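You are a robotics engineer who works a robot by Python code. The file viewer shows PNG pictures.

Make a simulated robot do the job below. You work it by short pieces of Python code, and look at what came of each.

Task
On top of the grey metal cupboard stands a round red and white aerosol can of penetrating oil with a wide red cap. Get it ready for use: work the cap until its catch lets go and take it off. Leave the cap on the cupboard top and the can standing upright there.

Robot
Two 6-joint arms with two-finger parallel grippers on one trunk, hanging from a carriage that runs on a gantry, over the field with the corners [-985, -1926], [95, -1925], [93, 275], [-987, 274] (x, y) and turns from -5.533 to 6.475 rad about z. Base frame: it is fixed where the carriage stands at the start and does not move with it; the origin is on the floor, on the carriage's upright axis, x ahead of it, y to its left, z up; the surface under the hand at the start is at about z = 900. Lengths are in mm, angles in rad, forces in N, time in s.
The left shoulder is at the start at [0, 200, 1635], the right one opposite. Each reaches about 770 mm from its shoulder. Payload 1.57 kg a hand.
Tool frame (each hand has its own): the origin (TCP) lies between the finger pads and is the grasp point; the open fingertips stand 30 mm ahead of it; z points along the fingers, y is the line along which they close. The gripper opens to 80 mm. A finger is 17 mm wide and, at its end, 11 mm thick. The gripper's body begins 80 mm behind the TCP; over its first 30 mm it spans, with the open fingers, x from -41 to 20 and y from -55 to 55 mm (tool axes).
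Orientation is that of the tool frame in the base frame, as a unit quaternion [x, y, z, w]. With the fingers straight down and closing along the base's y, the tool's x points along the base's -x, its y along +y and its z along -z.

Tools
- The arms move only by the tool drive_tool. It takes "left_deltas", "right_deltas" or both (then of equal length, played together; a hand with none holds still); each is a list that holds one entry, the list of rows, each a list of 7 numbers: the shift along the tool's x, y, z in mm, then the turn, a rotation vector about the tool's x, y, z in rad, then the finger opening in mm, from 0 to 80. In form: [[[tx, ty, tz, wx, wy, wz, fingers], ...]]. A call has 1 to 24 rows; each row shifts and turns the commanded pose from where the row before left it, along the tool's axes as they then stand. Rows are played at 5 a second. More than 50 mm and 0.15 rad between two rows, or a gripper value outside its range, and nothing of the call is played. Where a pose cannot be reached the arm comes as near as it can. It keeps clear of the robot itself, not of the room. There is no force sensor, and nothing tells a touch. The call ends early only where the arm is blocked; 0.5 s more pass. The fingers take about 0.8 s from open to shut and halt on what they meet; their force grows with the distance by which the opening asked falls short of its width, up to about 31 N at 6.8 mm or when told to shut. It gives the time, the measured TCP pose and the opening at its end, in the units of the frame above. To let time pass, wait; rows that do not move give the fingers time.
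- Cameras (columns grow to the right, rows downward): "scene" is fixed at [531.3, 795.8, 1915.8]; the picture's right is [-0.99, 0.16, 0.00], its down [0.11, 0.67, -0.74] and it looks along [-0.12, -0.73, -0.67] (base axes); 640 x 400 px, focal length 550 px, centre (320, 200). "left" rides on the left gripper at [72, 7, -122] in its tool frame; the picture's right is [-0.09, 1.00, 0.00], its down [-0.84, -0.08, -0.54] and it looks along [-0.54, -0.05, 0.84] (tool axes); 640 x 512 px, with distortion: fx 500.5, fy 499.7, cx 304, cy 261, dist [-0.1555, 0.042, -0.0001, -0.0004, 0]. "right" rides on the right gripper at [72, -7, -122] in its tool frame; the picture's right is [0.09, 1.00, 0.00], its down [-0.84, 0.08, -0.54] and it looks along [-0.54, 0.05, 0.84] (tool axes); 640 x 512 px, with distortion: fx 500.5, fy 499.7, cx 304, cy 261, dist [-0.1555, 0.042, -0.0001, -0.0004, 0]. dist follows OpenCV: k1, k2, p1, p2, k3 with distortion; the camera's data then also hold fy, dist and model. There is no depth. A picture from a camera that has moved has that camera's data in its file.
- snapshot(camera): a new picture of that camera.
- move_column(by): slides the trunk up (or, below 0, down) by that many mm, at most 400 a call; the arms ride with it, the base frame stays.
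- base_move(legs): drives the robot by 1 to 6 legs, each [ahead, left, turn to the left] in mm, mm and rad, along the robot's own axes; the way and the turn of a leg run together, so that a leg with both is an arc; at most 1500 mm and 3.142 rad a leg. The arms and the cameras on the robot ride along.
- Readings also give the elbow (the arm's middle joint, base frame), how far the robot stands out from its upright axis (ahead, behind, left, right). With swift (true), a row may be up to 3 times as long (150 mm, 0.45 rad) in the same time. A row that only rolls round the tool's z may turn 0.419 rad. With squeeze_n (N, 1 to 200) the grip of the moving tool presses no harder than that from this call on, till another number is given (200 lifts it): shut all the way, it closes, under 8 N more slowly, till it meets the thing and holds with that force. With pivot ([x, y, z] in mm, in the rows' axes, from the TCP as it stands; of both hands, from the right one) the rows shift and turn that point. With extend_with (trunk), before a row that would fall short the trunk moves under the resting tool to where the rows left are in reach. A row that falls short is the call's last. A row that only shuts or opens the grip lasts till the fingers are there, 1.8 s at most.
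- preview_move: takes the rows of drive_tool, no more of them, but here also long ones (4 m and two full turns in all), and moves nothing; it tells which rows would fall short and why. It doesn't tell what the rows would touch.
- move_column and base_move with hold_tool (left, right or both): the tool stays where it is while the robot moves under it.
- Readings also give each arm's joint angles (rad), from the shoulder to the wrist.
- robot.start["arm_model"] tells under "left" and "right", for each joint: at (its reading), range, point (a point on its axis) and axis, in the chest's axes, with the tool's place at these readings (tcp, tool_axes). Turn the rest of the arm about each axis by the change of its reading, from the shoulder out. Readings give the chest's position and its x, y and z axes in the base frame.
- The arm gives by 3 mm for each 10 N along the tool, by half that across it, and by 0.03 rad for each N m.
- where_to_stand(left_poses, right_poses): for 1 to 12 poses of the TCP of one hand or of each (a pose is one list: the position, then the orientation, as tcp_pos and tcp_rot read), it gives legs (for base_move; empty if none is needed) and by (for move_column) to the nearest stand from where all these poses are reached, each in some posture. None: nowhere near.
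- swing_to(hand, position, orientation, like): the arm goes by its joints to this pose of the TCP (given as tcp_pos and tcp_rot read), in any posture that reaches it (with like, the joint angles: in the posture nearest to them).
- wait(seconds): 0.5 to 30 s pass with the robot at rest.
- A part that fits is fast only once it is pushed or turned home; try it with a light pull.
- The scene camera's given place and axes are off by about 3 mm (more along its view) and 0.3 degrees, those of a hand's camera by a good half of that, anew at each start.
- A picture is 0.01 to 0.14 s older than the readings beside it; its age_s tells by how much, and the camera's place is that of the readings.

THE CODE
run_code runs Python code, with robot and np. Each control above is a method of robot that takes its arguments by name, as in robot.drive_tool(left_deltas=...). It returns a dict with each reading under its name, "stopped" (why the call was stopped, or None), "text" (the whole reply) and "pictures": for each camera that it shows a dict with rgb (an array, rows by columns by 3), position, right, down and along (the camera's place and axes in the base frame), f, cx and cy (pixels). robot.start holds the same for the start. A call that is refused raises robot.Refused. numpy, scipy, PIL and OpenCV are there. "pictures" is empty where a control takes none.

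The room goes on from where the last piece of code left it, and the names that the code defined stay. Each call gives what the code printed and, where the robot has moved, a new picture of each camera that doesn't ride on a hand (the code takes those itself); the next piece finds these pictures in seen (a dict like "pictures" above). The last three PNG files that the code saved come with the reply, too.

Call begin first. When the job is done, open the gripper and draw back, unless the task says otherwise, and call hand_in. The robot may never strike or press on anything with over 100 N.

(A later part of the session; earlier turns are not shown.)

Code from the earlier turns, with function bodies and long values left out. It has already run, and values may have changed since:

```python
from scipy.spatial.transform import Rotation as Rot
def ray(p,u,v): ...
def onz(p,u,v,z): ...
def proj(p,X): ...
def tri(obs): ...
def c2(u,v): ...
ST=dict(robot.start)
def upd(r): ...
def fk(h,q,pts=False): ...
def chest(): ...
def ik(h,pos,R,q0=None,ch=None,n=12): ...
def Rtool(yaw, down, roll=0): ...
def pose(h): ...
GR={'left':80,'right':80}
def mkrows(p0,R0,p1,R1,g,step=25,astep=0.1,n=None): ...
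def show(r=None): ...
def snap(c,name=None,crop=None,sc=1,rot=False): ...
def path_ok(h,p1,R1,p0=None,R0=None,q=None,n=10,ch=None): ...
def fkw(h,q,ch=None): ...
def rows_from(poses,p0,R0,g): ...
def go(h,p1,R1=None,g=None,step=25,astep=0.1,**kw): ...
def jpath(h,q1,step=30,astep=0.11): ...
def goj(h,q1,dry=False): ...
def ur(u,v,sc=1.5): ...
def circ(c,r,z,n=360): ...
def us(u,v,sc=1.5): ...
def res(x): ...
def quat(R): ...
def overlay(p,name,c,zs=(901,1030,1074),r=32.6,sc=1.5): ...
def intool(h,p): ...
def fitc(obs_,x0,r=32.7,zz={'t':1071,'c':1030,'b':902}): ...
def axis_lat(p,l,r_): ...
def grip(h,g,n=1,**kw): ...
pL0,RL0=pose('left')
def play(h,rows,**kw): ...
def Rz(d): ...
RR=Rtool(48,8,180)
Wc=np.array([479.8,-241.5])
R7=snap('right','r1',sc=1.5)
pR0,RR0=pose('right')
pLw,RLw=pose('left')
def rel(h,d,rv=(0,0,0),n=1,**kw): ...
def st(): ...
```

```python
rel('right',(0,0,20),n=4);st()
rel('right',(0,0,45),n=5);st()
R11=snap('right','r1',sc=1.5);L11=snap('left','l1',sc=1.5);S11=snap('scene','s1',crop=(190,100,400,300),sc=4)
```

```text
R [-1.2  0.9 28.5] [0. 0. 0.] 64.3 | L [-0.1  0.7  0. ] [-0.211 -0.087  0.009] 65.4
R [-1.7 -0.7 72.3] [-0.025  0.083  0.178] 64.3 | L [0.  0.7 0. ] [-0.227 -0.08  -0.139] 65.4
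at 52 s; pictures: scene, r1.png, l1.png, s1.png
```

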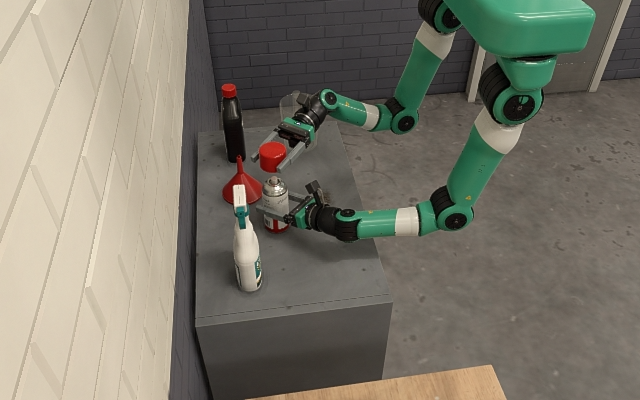

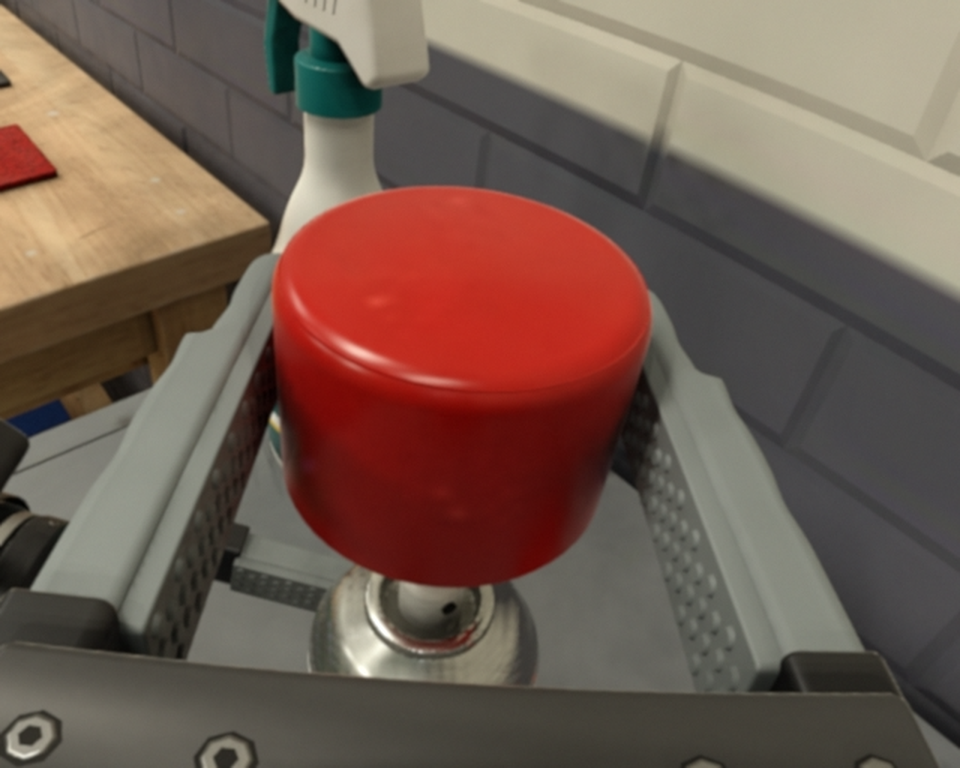

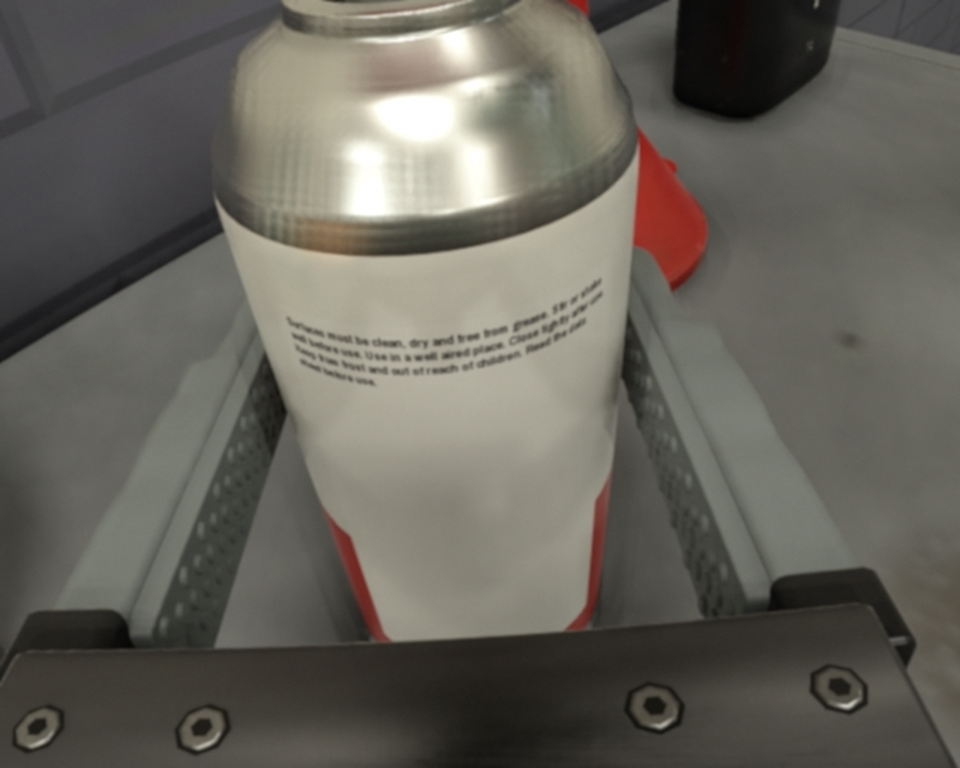

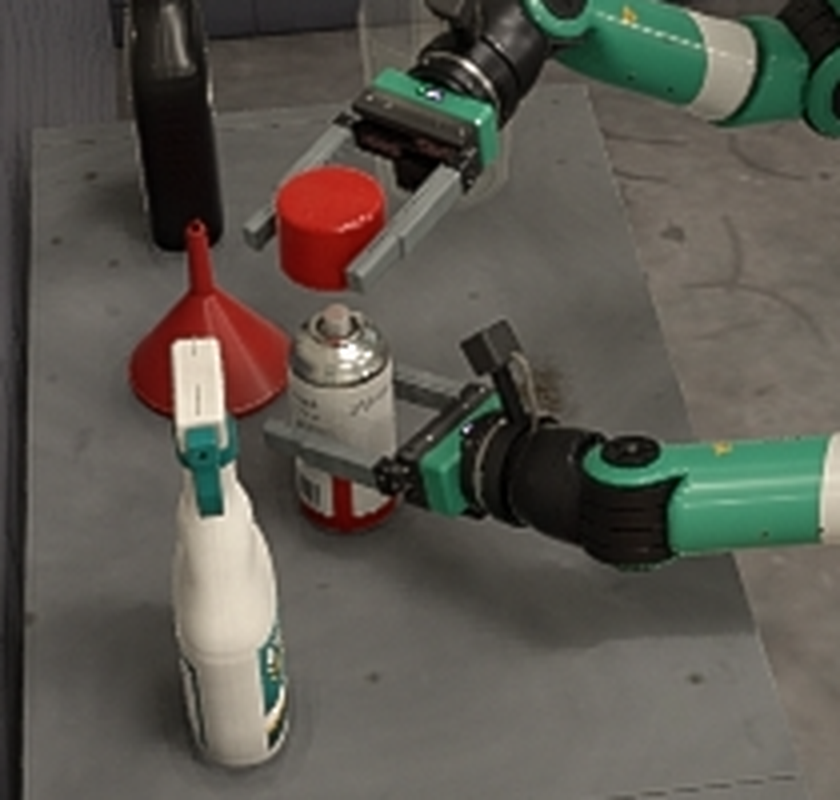

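```python
go('right',[385,-375,1125],RR0,step=20)
pl,Rl=pose('left')
go('left',pl+[0,0,14],Rl,step=7)
go('left',[535,-254,995],RL0,step=15)
go('left',[578,-280,994],RL0,step=12)
go('left',[578,-280,982],RL0,step=5)
go('left',[578,-280,978.5],RL0,step=2)
R12=snap('right','r1',sc=1.5);L12=snap('left','l1',sc=1.5);show()
```

```text
right at [ 385.  -374.3 1126.2] err [0.  0.7 1.2] rot err [-0.068 -0.031  0.079] gap 64.3
left at [ 481.1 -240.1  991.5] err [ 0.2  0.7 -2.6] rot err [ 0.082 -0.034  0.066] gap 65.4
left at [ 534.2 -254.4  996.5] err [-0.8 -0.4  1.5] rot err [-0.202 -0.105  0.011] gap 65.4
left at [ 579.4 -279.4  994.9] err [1.4 0.6 0.9] rot err [-0.056  0.356  0.027] gap 65.4
left at [ 576.9 -280.9  980.7] err [-1.1 -0.9 -1.3] rot err [ 0.392 -0.125  0.036] gap 65.4
left at [ 579.3 -280.   979.4] err [1.3 0.  0.9] rot err [-0.049 -0.154 -0.005] gap 65.4
left [ 579.3 -280.   979.4] z [ 0.798 -0.566 -0.209] y [-0.579 -0.816  0.   ] gap 65.4 q [-0.251, 0.438, 0.0, 0.929, -1.628, 0.36, -1.588]
right [ 385.1 -374.4 1126.2] z [ 0.655  0.742 -0.143] y [ 0.75  -0.662 -0.003] gap 64.3 q [0.384, -0.087, 0.0, 2.217, -1.878, 1.365, -0.951]
t 59.3 base [29.1, -255.4, 0.002] chest [29.5, -257.1, 1367.0] stopped None
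at 59 s; pictures: scene, r1.png, l1.png
```

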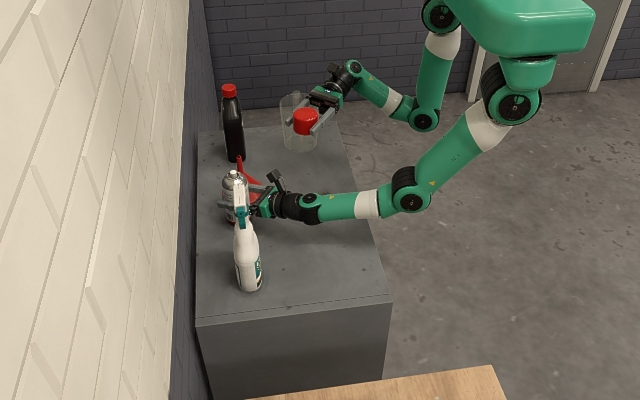

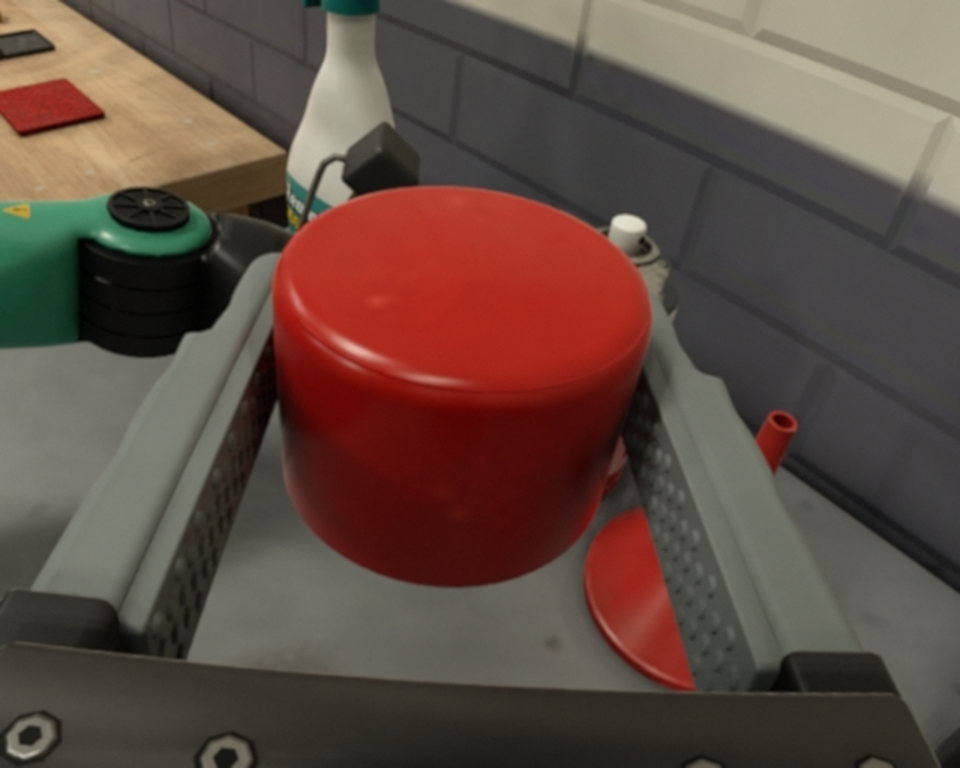

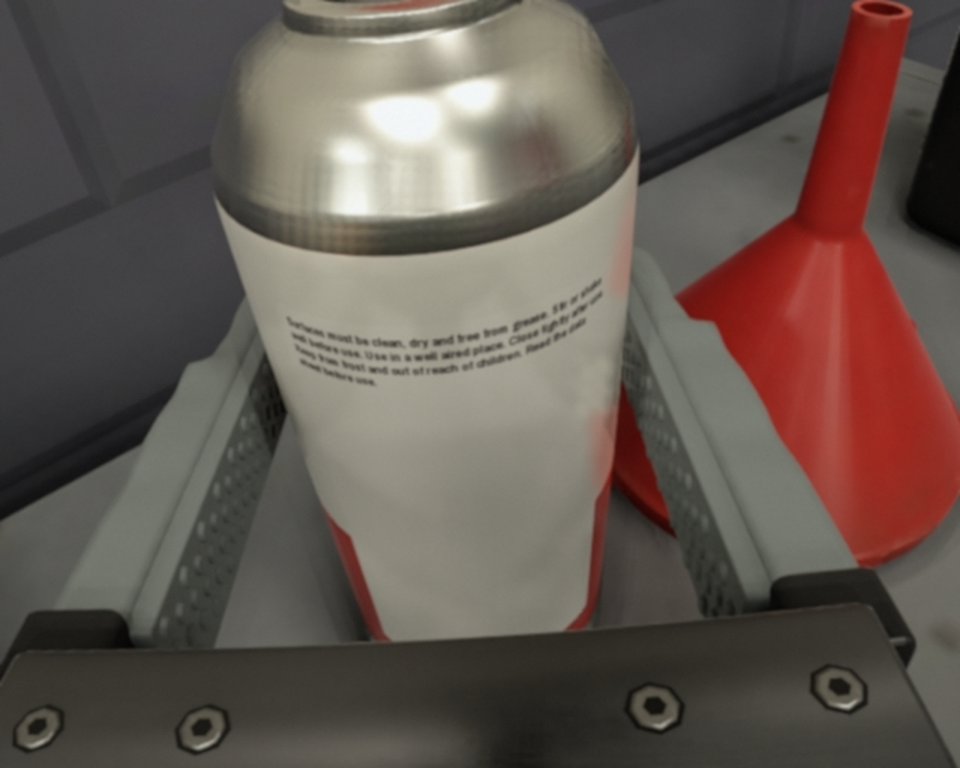

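```python
grip('left',66);grip('left',72);grip('left',80,2)
pl,Rl=pose('left')
go('left',pl-Rl[:,2]*110,Rl,step=14)
print(path_ok('left',(385,-95,1040),Rtool(-58,10,180)))
go('left',(385,-95,1040),Rtool(-58,10,180),step=20)
RP=Rtool(42,20,180)
print(path_ok('right',(445,-270,960),RP),path_ok('right',(445,-270,921),RP))
L13=snap('left','l1',sc=1.5)
```

```text
left gap 66.5 [ 579.6 -278.8  977.9]
left gap 72.4 [ 579.5 -278.8  977.9]
left gap 80.1 [ 579.5 -278.9  977.8]
left at [ 490.4 -217.3 1001.4] err [-1.431 -0.656  0.397] rot err [0.022 0.069 0.027] gap 80.1
(array([ 0.563,  0.037,  0.   ,  1.733, -1.741,  1.61 , -1.376]), np.float64(4.62293184331834e-12))
left at [ 386.2  -93.6 1040.4] err [1.2 1.4 0.4] rot err [-0.011 -0.075  0.099] gap 80.1
(array([-0.173, -0.024,  0.   ,  1.625, -2.204,  0.668, -1.03 ]), np.float64(2.457294073373725e-12)) (array([-0.173,  0.002,  0.   ,  1.428, -1.999,  0.581, -1.283]), np.float64(5.959065368142477e-12))
at 66 s; pictures: scene, l1.png
```

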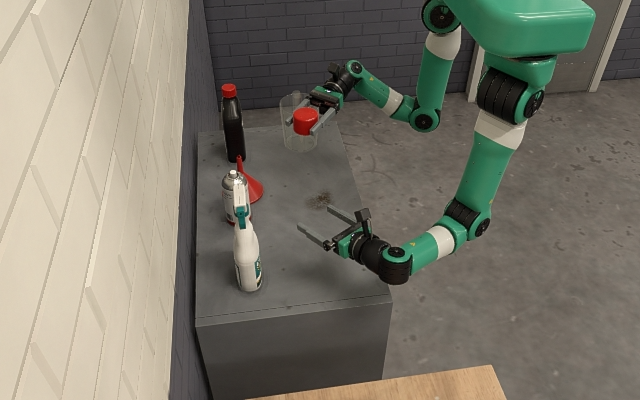

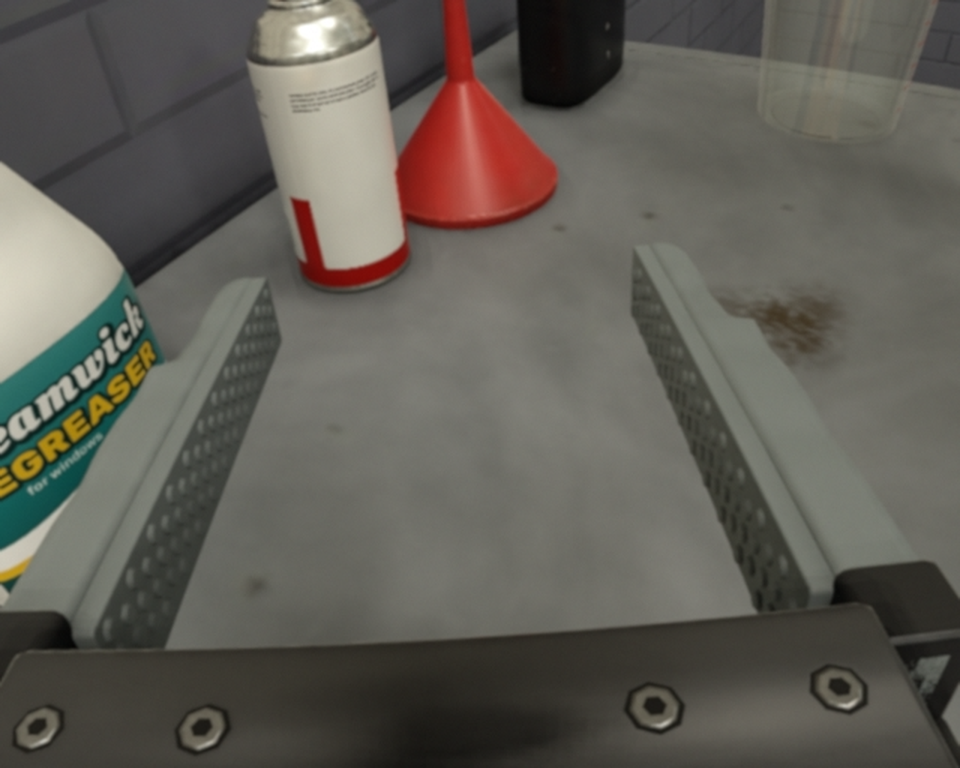

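```python
go('right',(440,-280,1040),RP,step=22)
go('right',(450,-262,945),RP,step=16)
L14=snap('left','l1',sc=1.5);R14=snap('right','r1',sc=1.5);S14=snap('scene','s1',crop=(190,110,400,310),sc=4);show()
```

```text
right at [ 439.7 -279.3 1039.7] err [-0.3  0.7 -0.3] rot err [-0.135 -0.056  0.129] gap 64.3
right at [ 450.  -261.4  944.8] err [ 0.   0.6 -0.2] rot err [-0.102 -0.144  0.105] gap 64.3
left [ 386.5  -93.8 1040.2] z [ 0.522 -0.835 -0.173] y [-0.848 -0.53   0.001] gap 80.1 q [0.564, 0.042, 0.0, 1.724, -1.742, 1.609, -1.379]
right [ 450.  -261.4  944.8] z [ 0.698  0.629 -0.341] y [ 0.67  -0.742  0.003] gap 64.3 q [-0.201, 0.007, 0.0, 1.529, -2.152, 0.609, -1.1]
t 70.0 base [29.1, -255.4, 0.002] chest [29.5, -257.0, 1366.8] stopped None
at 70 s; pictures: scene, l1.png, r1.png, s1.png
```

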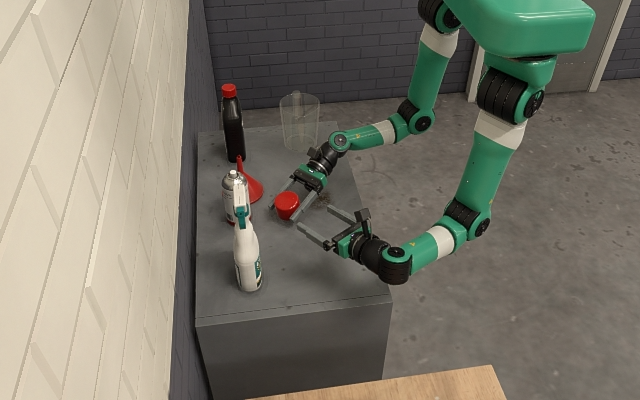

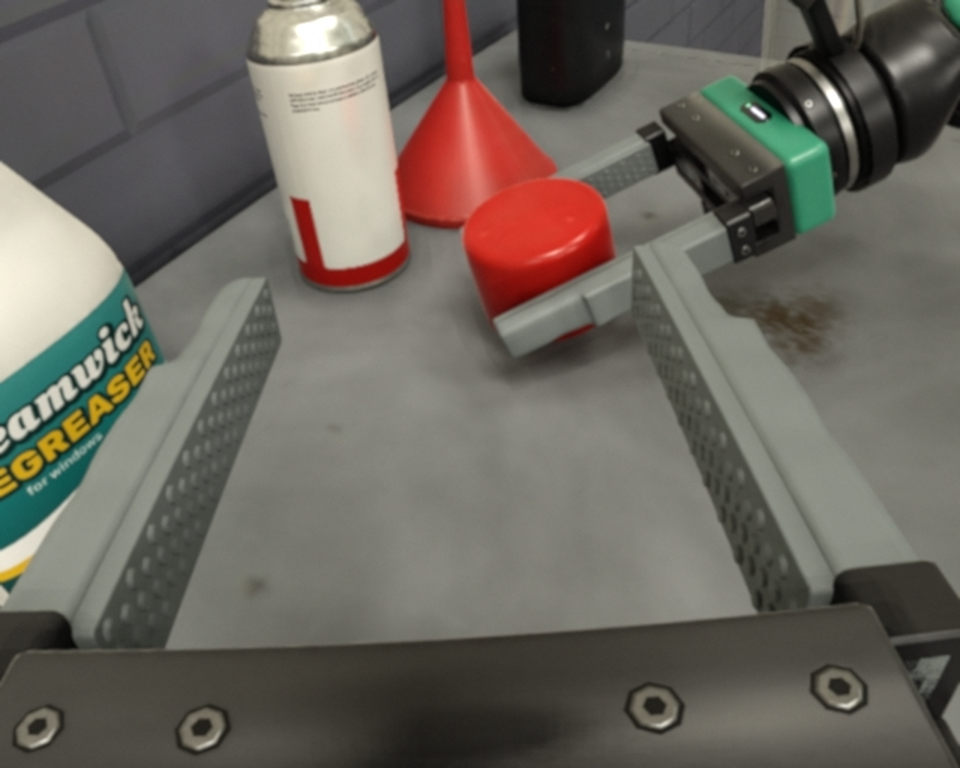

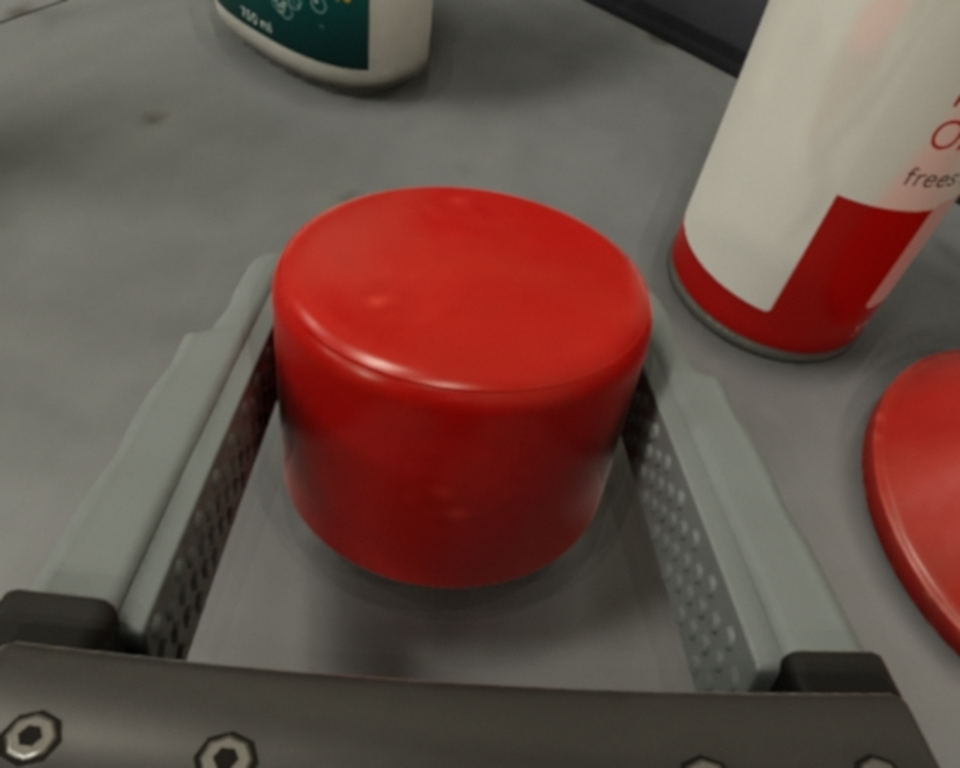

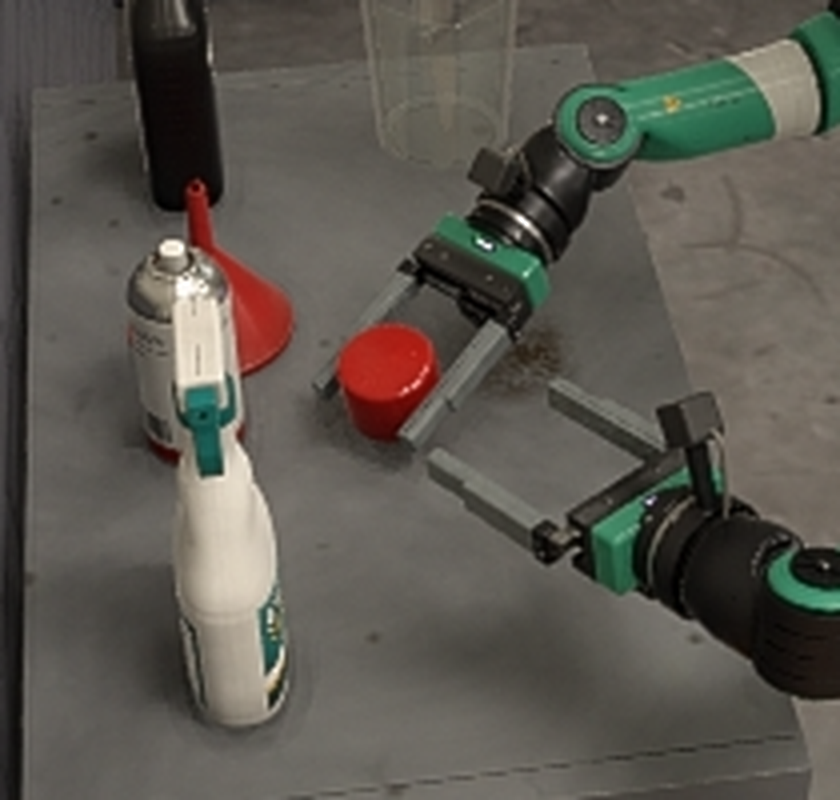

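```python
def capv(p):
    im=p['rgb'].astype(int);col=im[:,295:305].mean(1);m=(col[:,0]>1.8*col[:,1])&(col[:,0]>50);i=np.where(m)[0];i=i[(i>60)&(i<450)];return i.min(),i.max()
grip('right',0,2,squeeze_n=6)
print(capv(snap('right','r1')))
for z in (935,931,928,925.5):
    go('right',(450,-262,z),RP,step=3);print(capv(snap('right','r1',sc=1.5)))
L15=snap('left','l1',sc=1.5)
```

```text
right gap 64.4 [ 450.  -261.5  944.7]
(np.int64(125), np.int64(392))
right at [ 450.6 -262.   934.6] err [ 0.6  0.  -0.4] rot err [ 0.31  -0.116 -0.501] gap 64.8
(np.int64(125), np.int64(391))
right at [ 449.7 -261.7  930.4] err [-0.3  0.3 -0.6] rot err [-0.17  -0.07   0.365] gap 64.8
(np.int64(125), np.int64(391))
right at [ 450.2 -262.4  927.8] err [ 0.2 -0.4 -0.2] rot err [ 0.354  0.373 -0.169] gap 64.8
(np.int64(125), np.int64(390))
right at [ 450.4 -262.9  926.9] err [ 0.4 -0.9  1.4] rot err [-0.388 -0.183 -0.112] gap 64.8
(np.int64(125), np.int64(391))
at 74 s; pictures: scene, r1.png, l1.png
```

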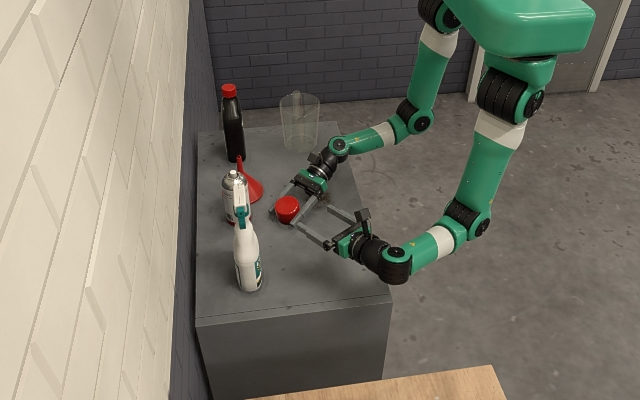

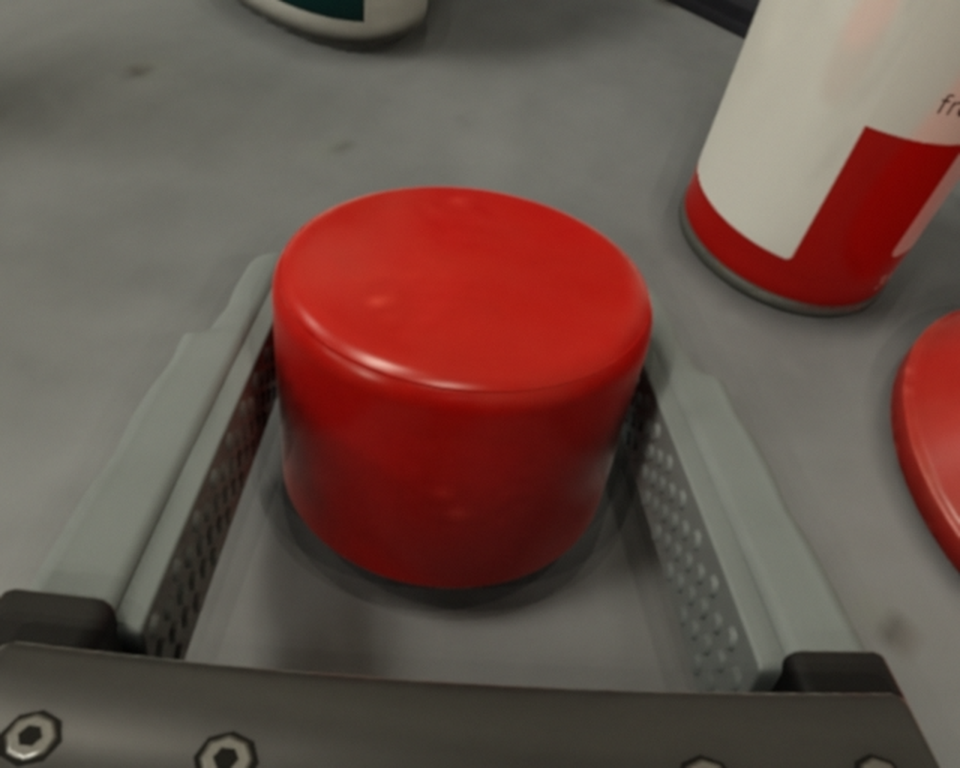

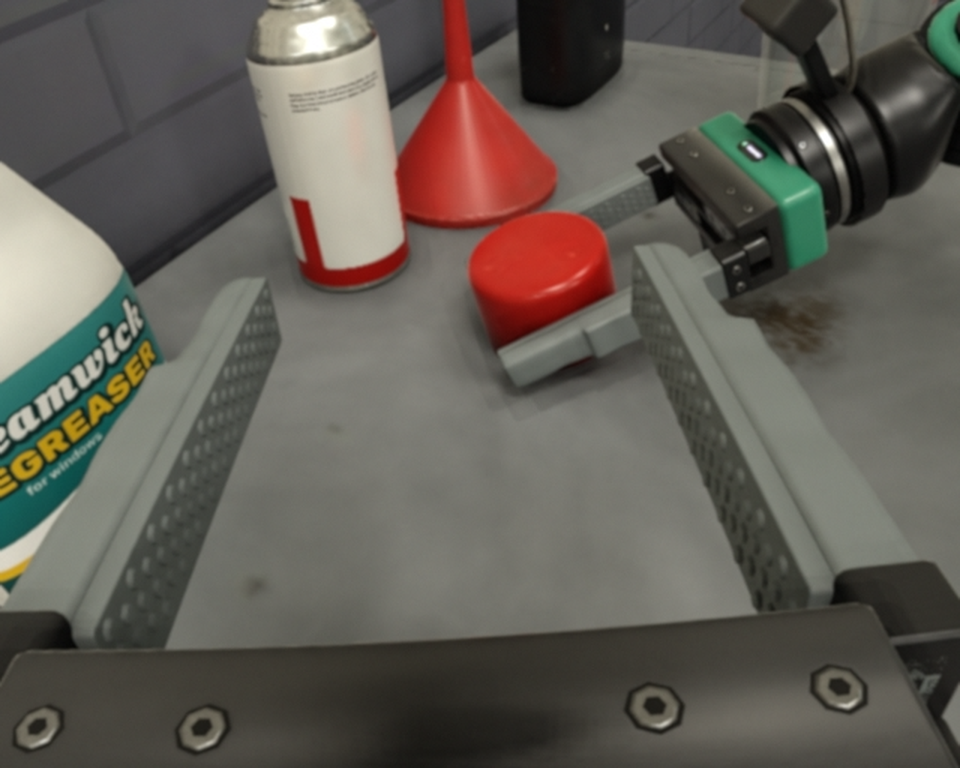

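```python
hz=np.array([np.cos(np.radians(42)),np.sin(np.radians(42)),0])
for z,b in ((924,1.5),(922,3)):
    go('right',np.array((450,-262,z))-hz*b,RP,step=2);print(capv(snap('right','r1',sc=1.5)))
L15=snap('left','l1',sc=1.5)
```

```text
right at [ 449.3 -264.3  926.2] err [ 0.415 -1.296  2.2  ] rot err [-0.102 -0.144  0.105] gap 64.9
(np.int64(122), np.int64(390))
right at [ 445.2 -262.1  920.2] err [-2.571  1.907 -1.8  ] rot err [0.433 0.061 0.088] gap 64.8
(np.int64(115), np.int64(381))
at 75 s; pictures: scene, r1.png, l1.png
```

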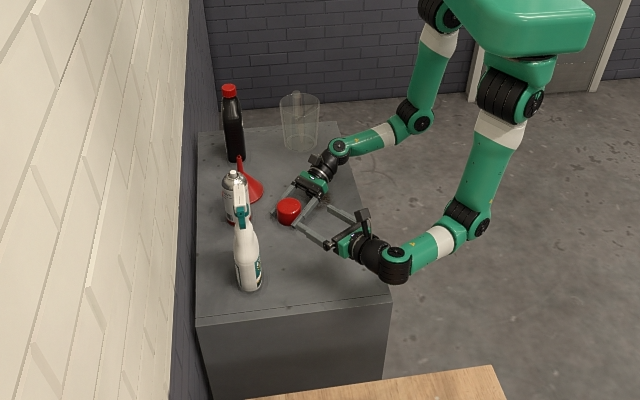

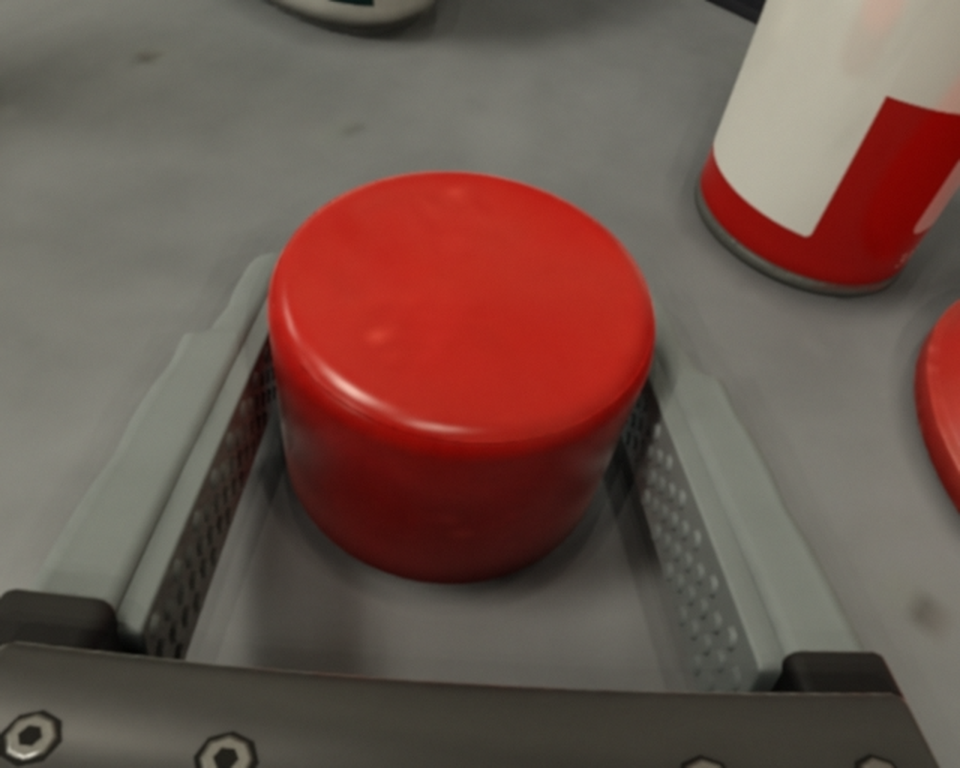

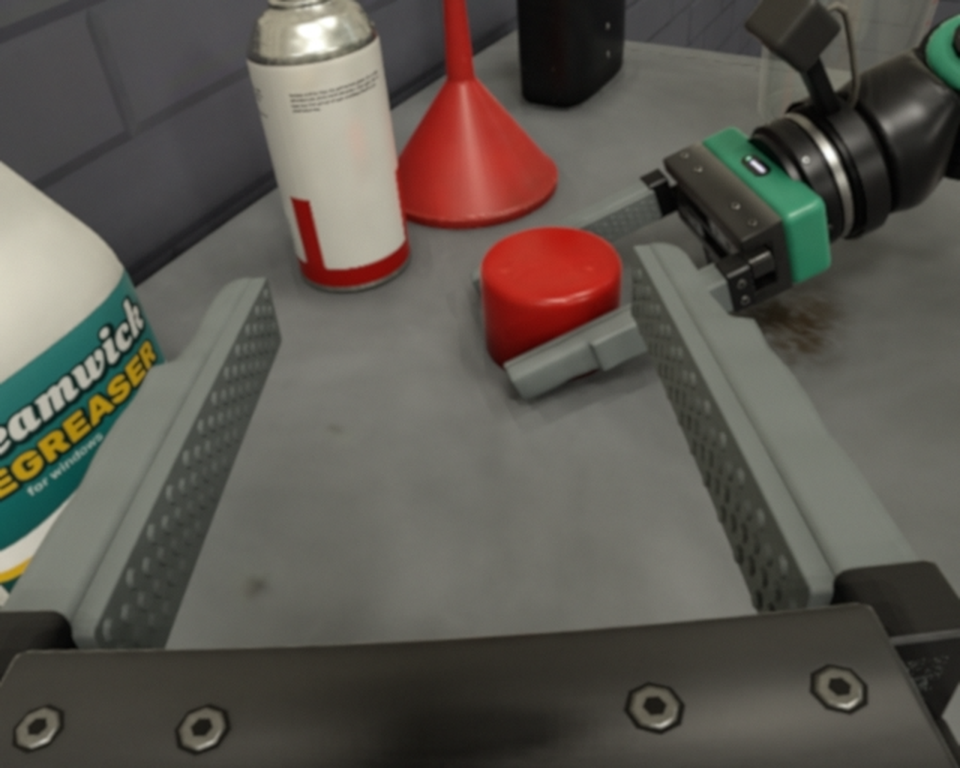

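```python
grip('right',70);grip('right',80,2,squeeze_n=200)
pr,Rr=pose('right')
go('right',pr-Rr[:,2]*25+[0,0,10],Rr,step=8)
go('right',pr-Rr[:,2]*85+[0,0,50],Rr,step=15)
go('right',(365,-370,1090),Rtool(35,12,180),step=20)
go('left',(370,-90,1100),Rtool(-50,10,180),step=20)
upd(robot.wait(seconds=2))
snap('left','l1',sc=1.5);snap('right','r1',sc=1.5);Sf=snap('scene','s1',crop=(160,60,420,340),sc=4);show()
```

```text
right gap 69.8 [ 445.8 -262.   918.2]
right gap 79.8 [ 445.8 -262.   918.2]
right at [ 428.  -277.2  938.8] err [-0.374  0.596  2.126] rot err [-0.095  0.064  0.111] gap 79.8
right at [ 387.3 -316.6  995.9] err [ 0.749 -0.892 -1.111] rot err [0. 0. 0.] gap 79.8
right at [ 364.4 -367.6 1090.6] err [-0.6  2.4  0.6] rot err [-0.071  0.32  -0.077] gap 79.8
left at [ 369.7  -90.  1097.6] err [-0.3  0.  -2.4] rot err [-0.035 -0.048 -0.04 ] gap 80.1
left [ 369.8  -90.  1097.4] z [ 0.634 -0.755 -0.17 ] y [-0.766 -0.643 -0.   ] gap 80.1 q [0.609, -0.063, 0.0, 2.087, -1.763, 1.566, -1.108]
right [ 364.7 -367.6 1090.5] z [ 0.801  0.561 -0.211] y [ 0.573 -0.819 -0.003] gap 79.8 q [0.241, -0.332, 0.0, 2.334, -2.129, 1.051, -0.906]
t 86.0 base [29.1, -255.4, 0.002] chest [29.5, -257.0, 1366.8] stopped None
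at 86 s; pictures: scene, l1.png, r1.png, s1.png
```

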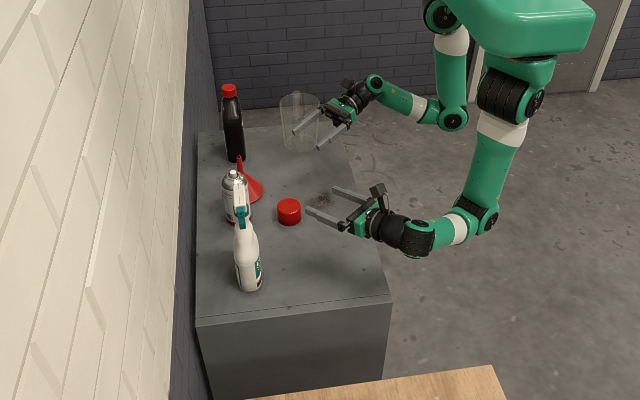

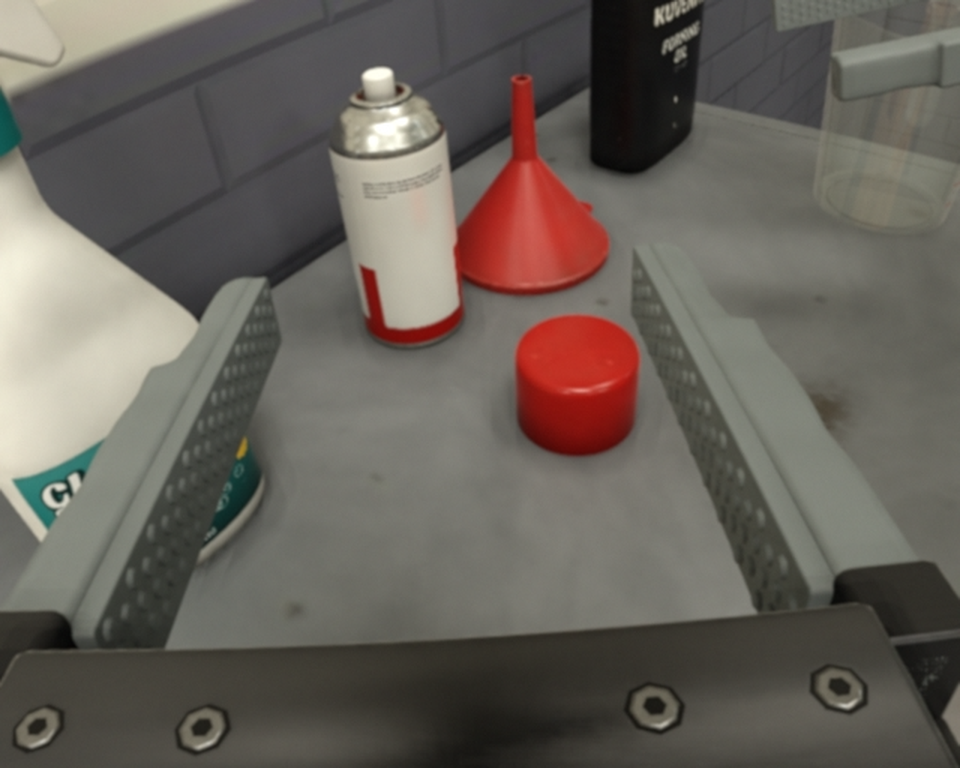

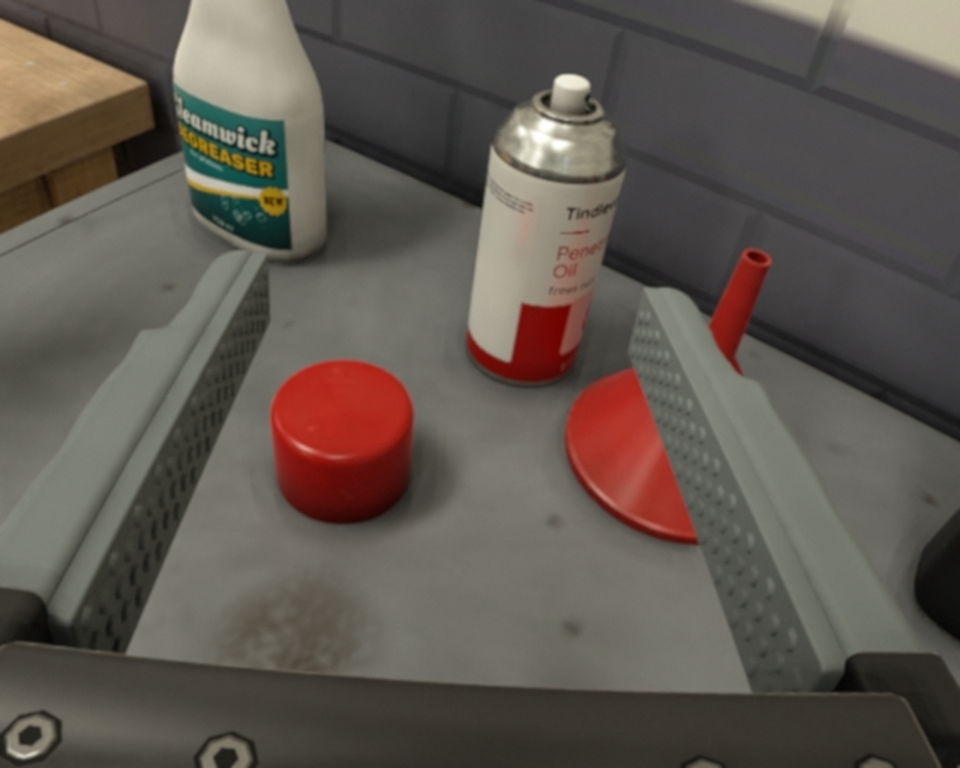

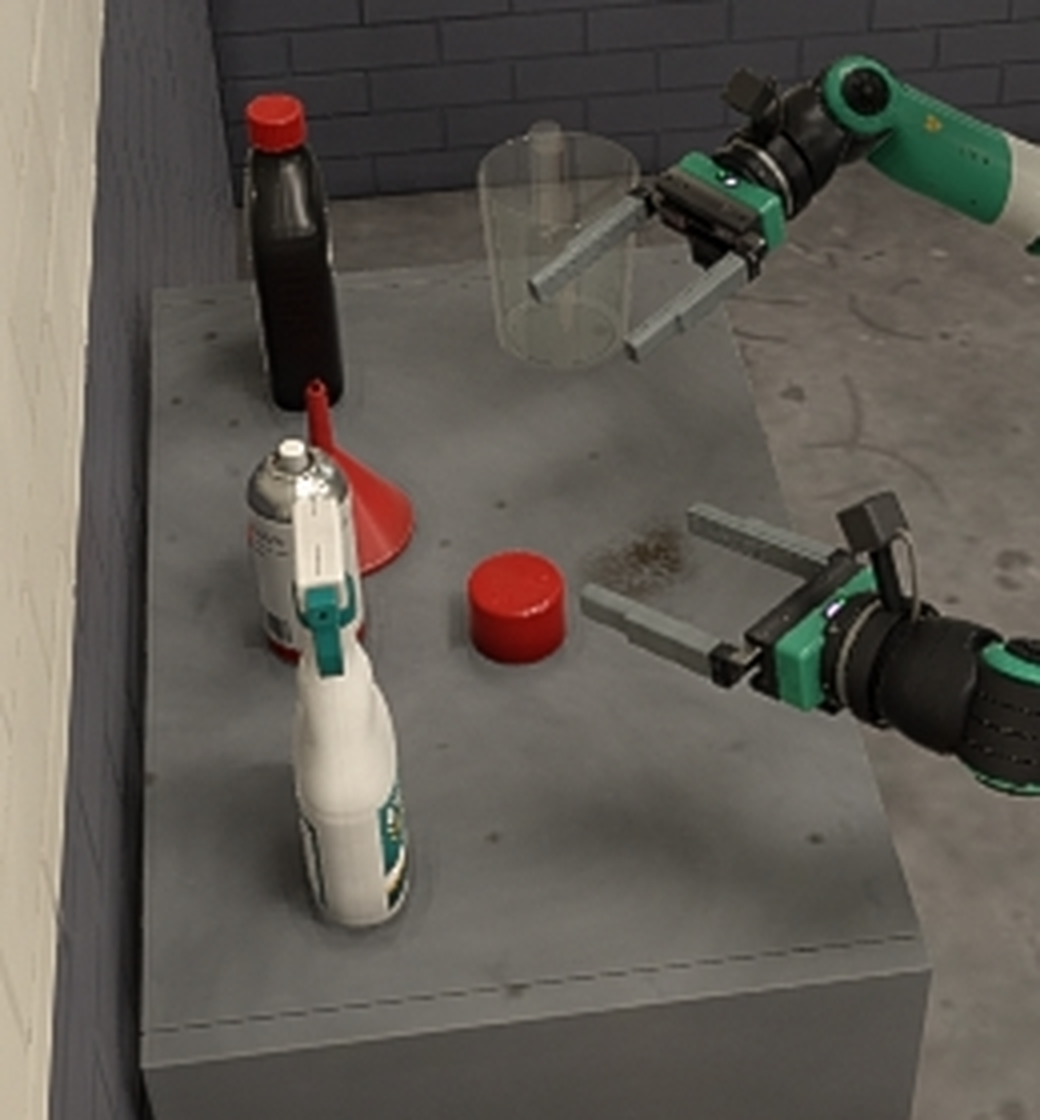

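Request:
hand_in()

```text
Handed in.
```

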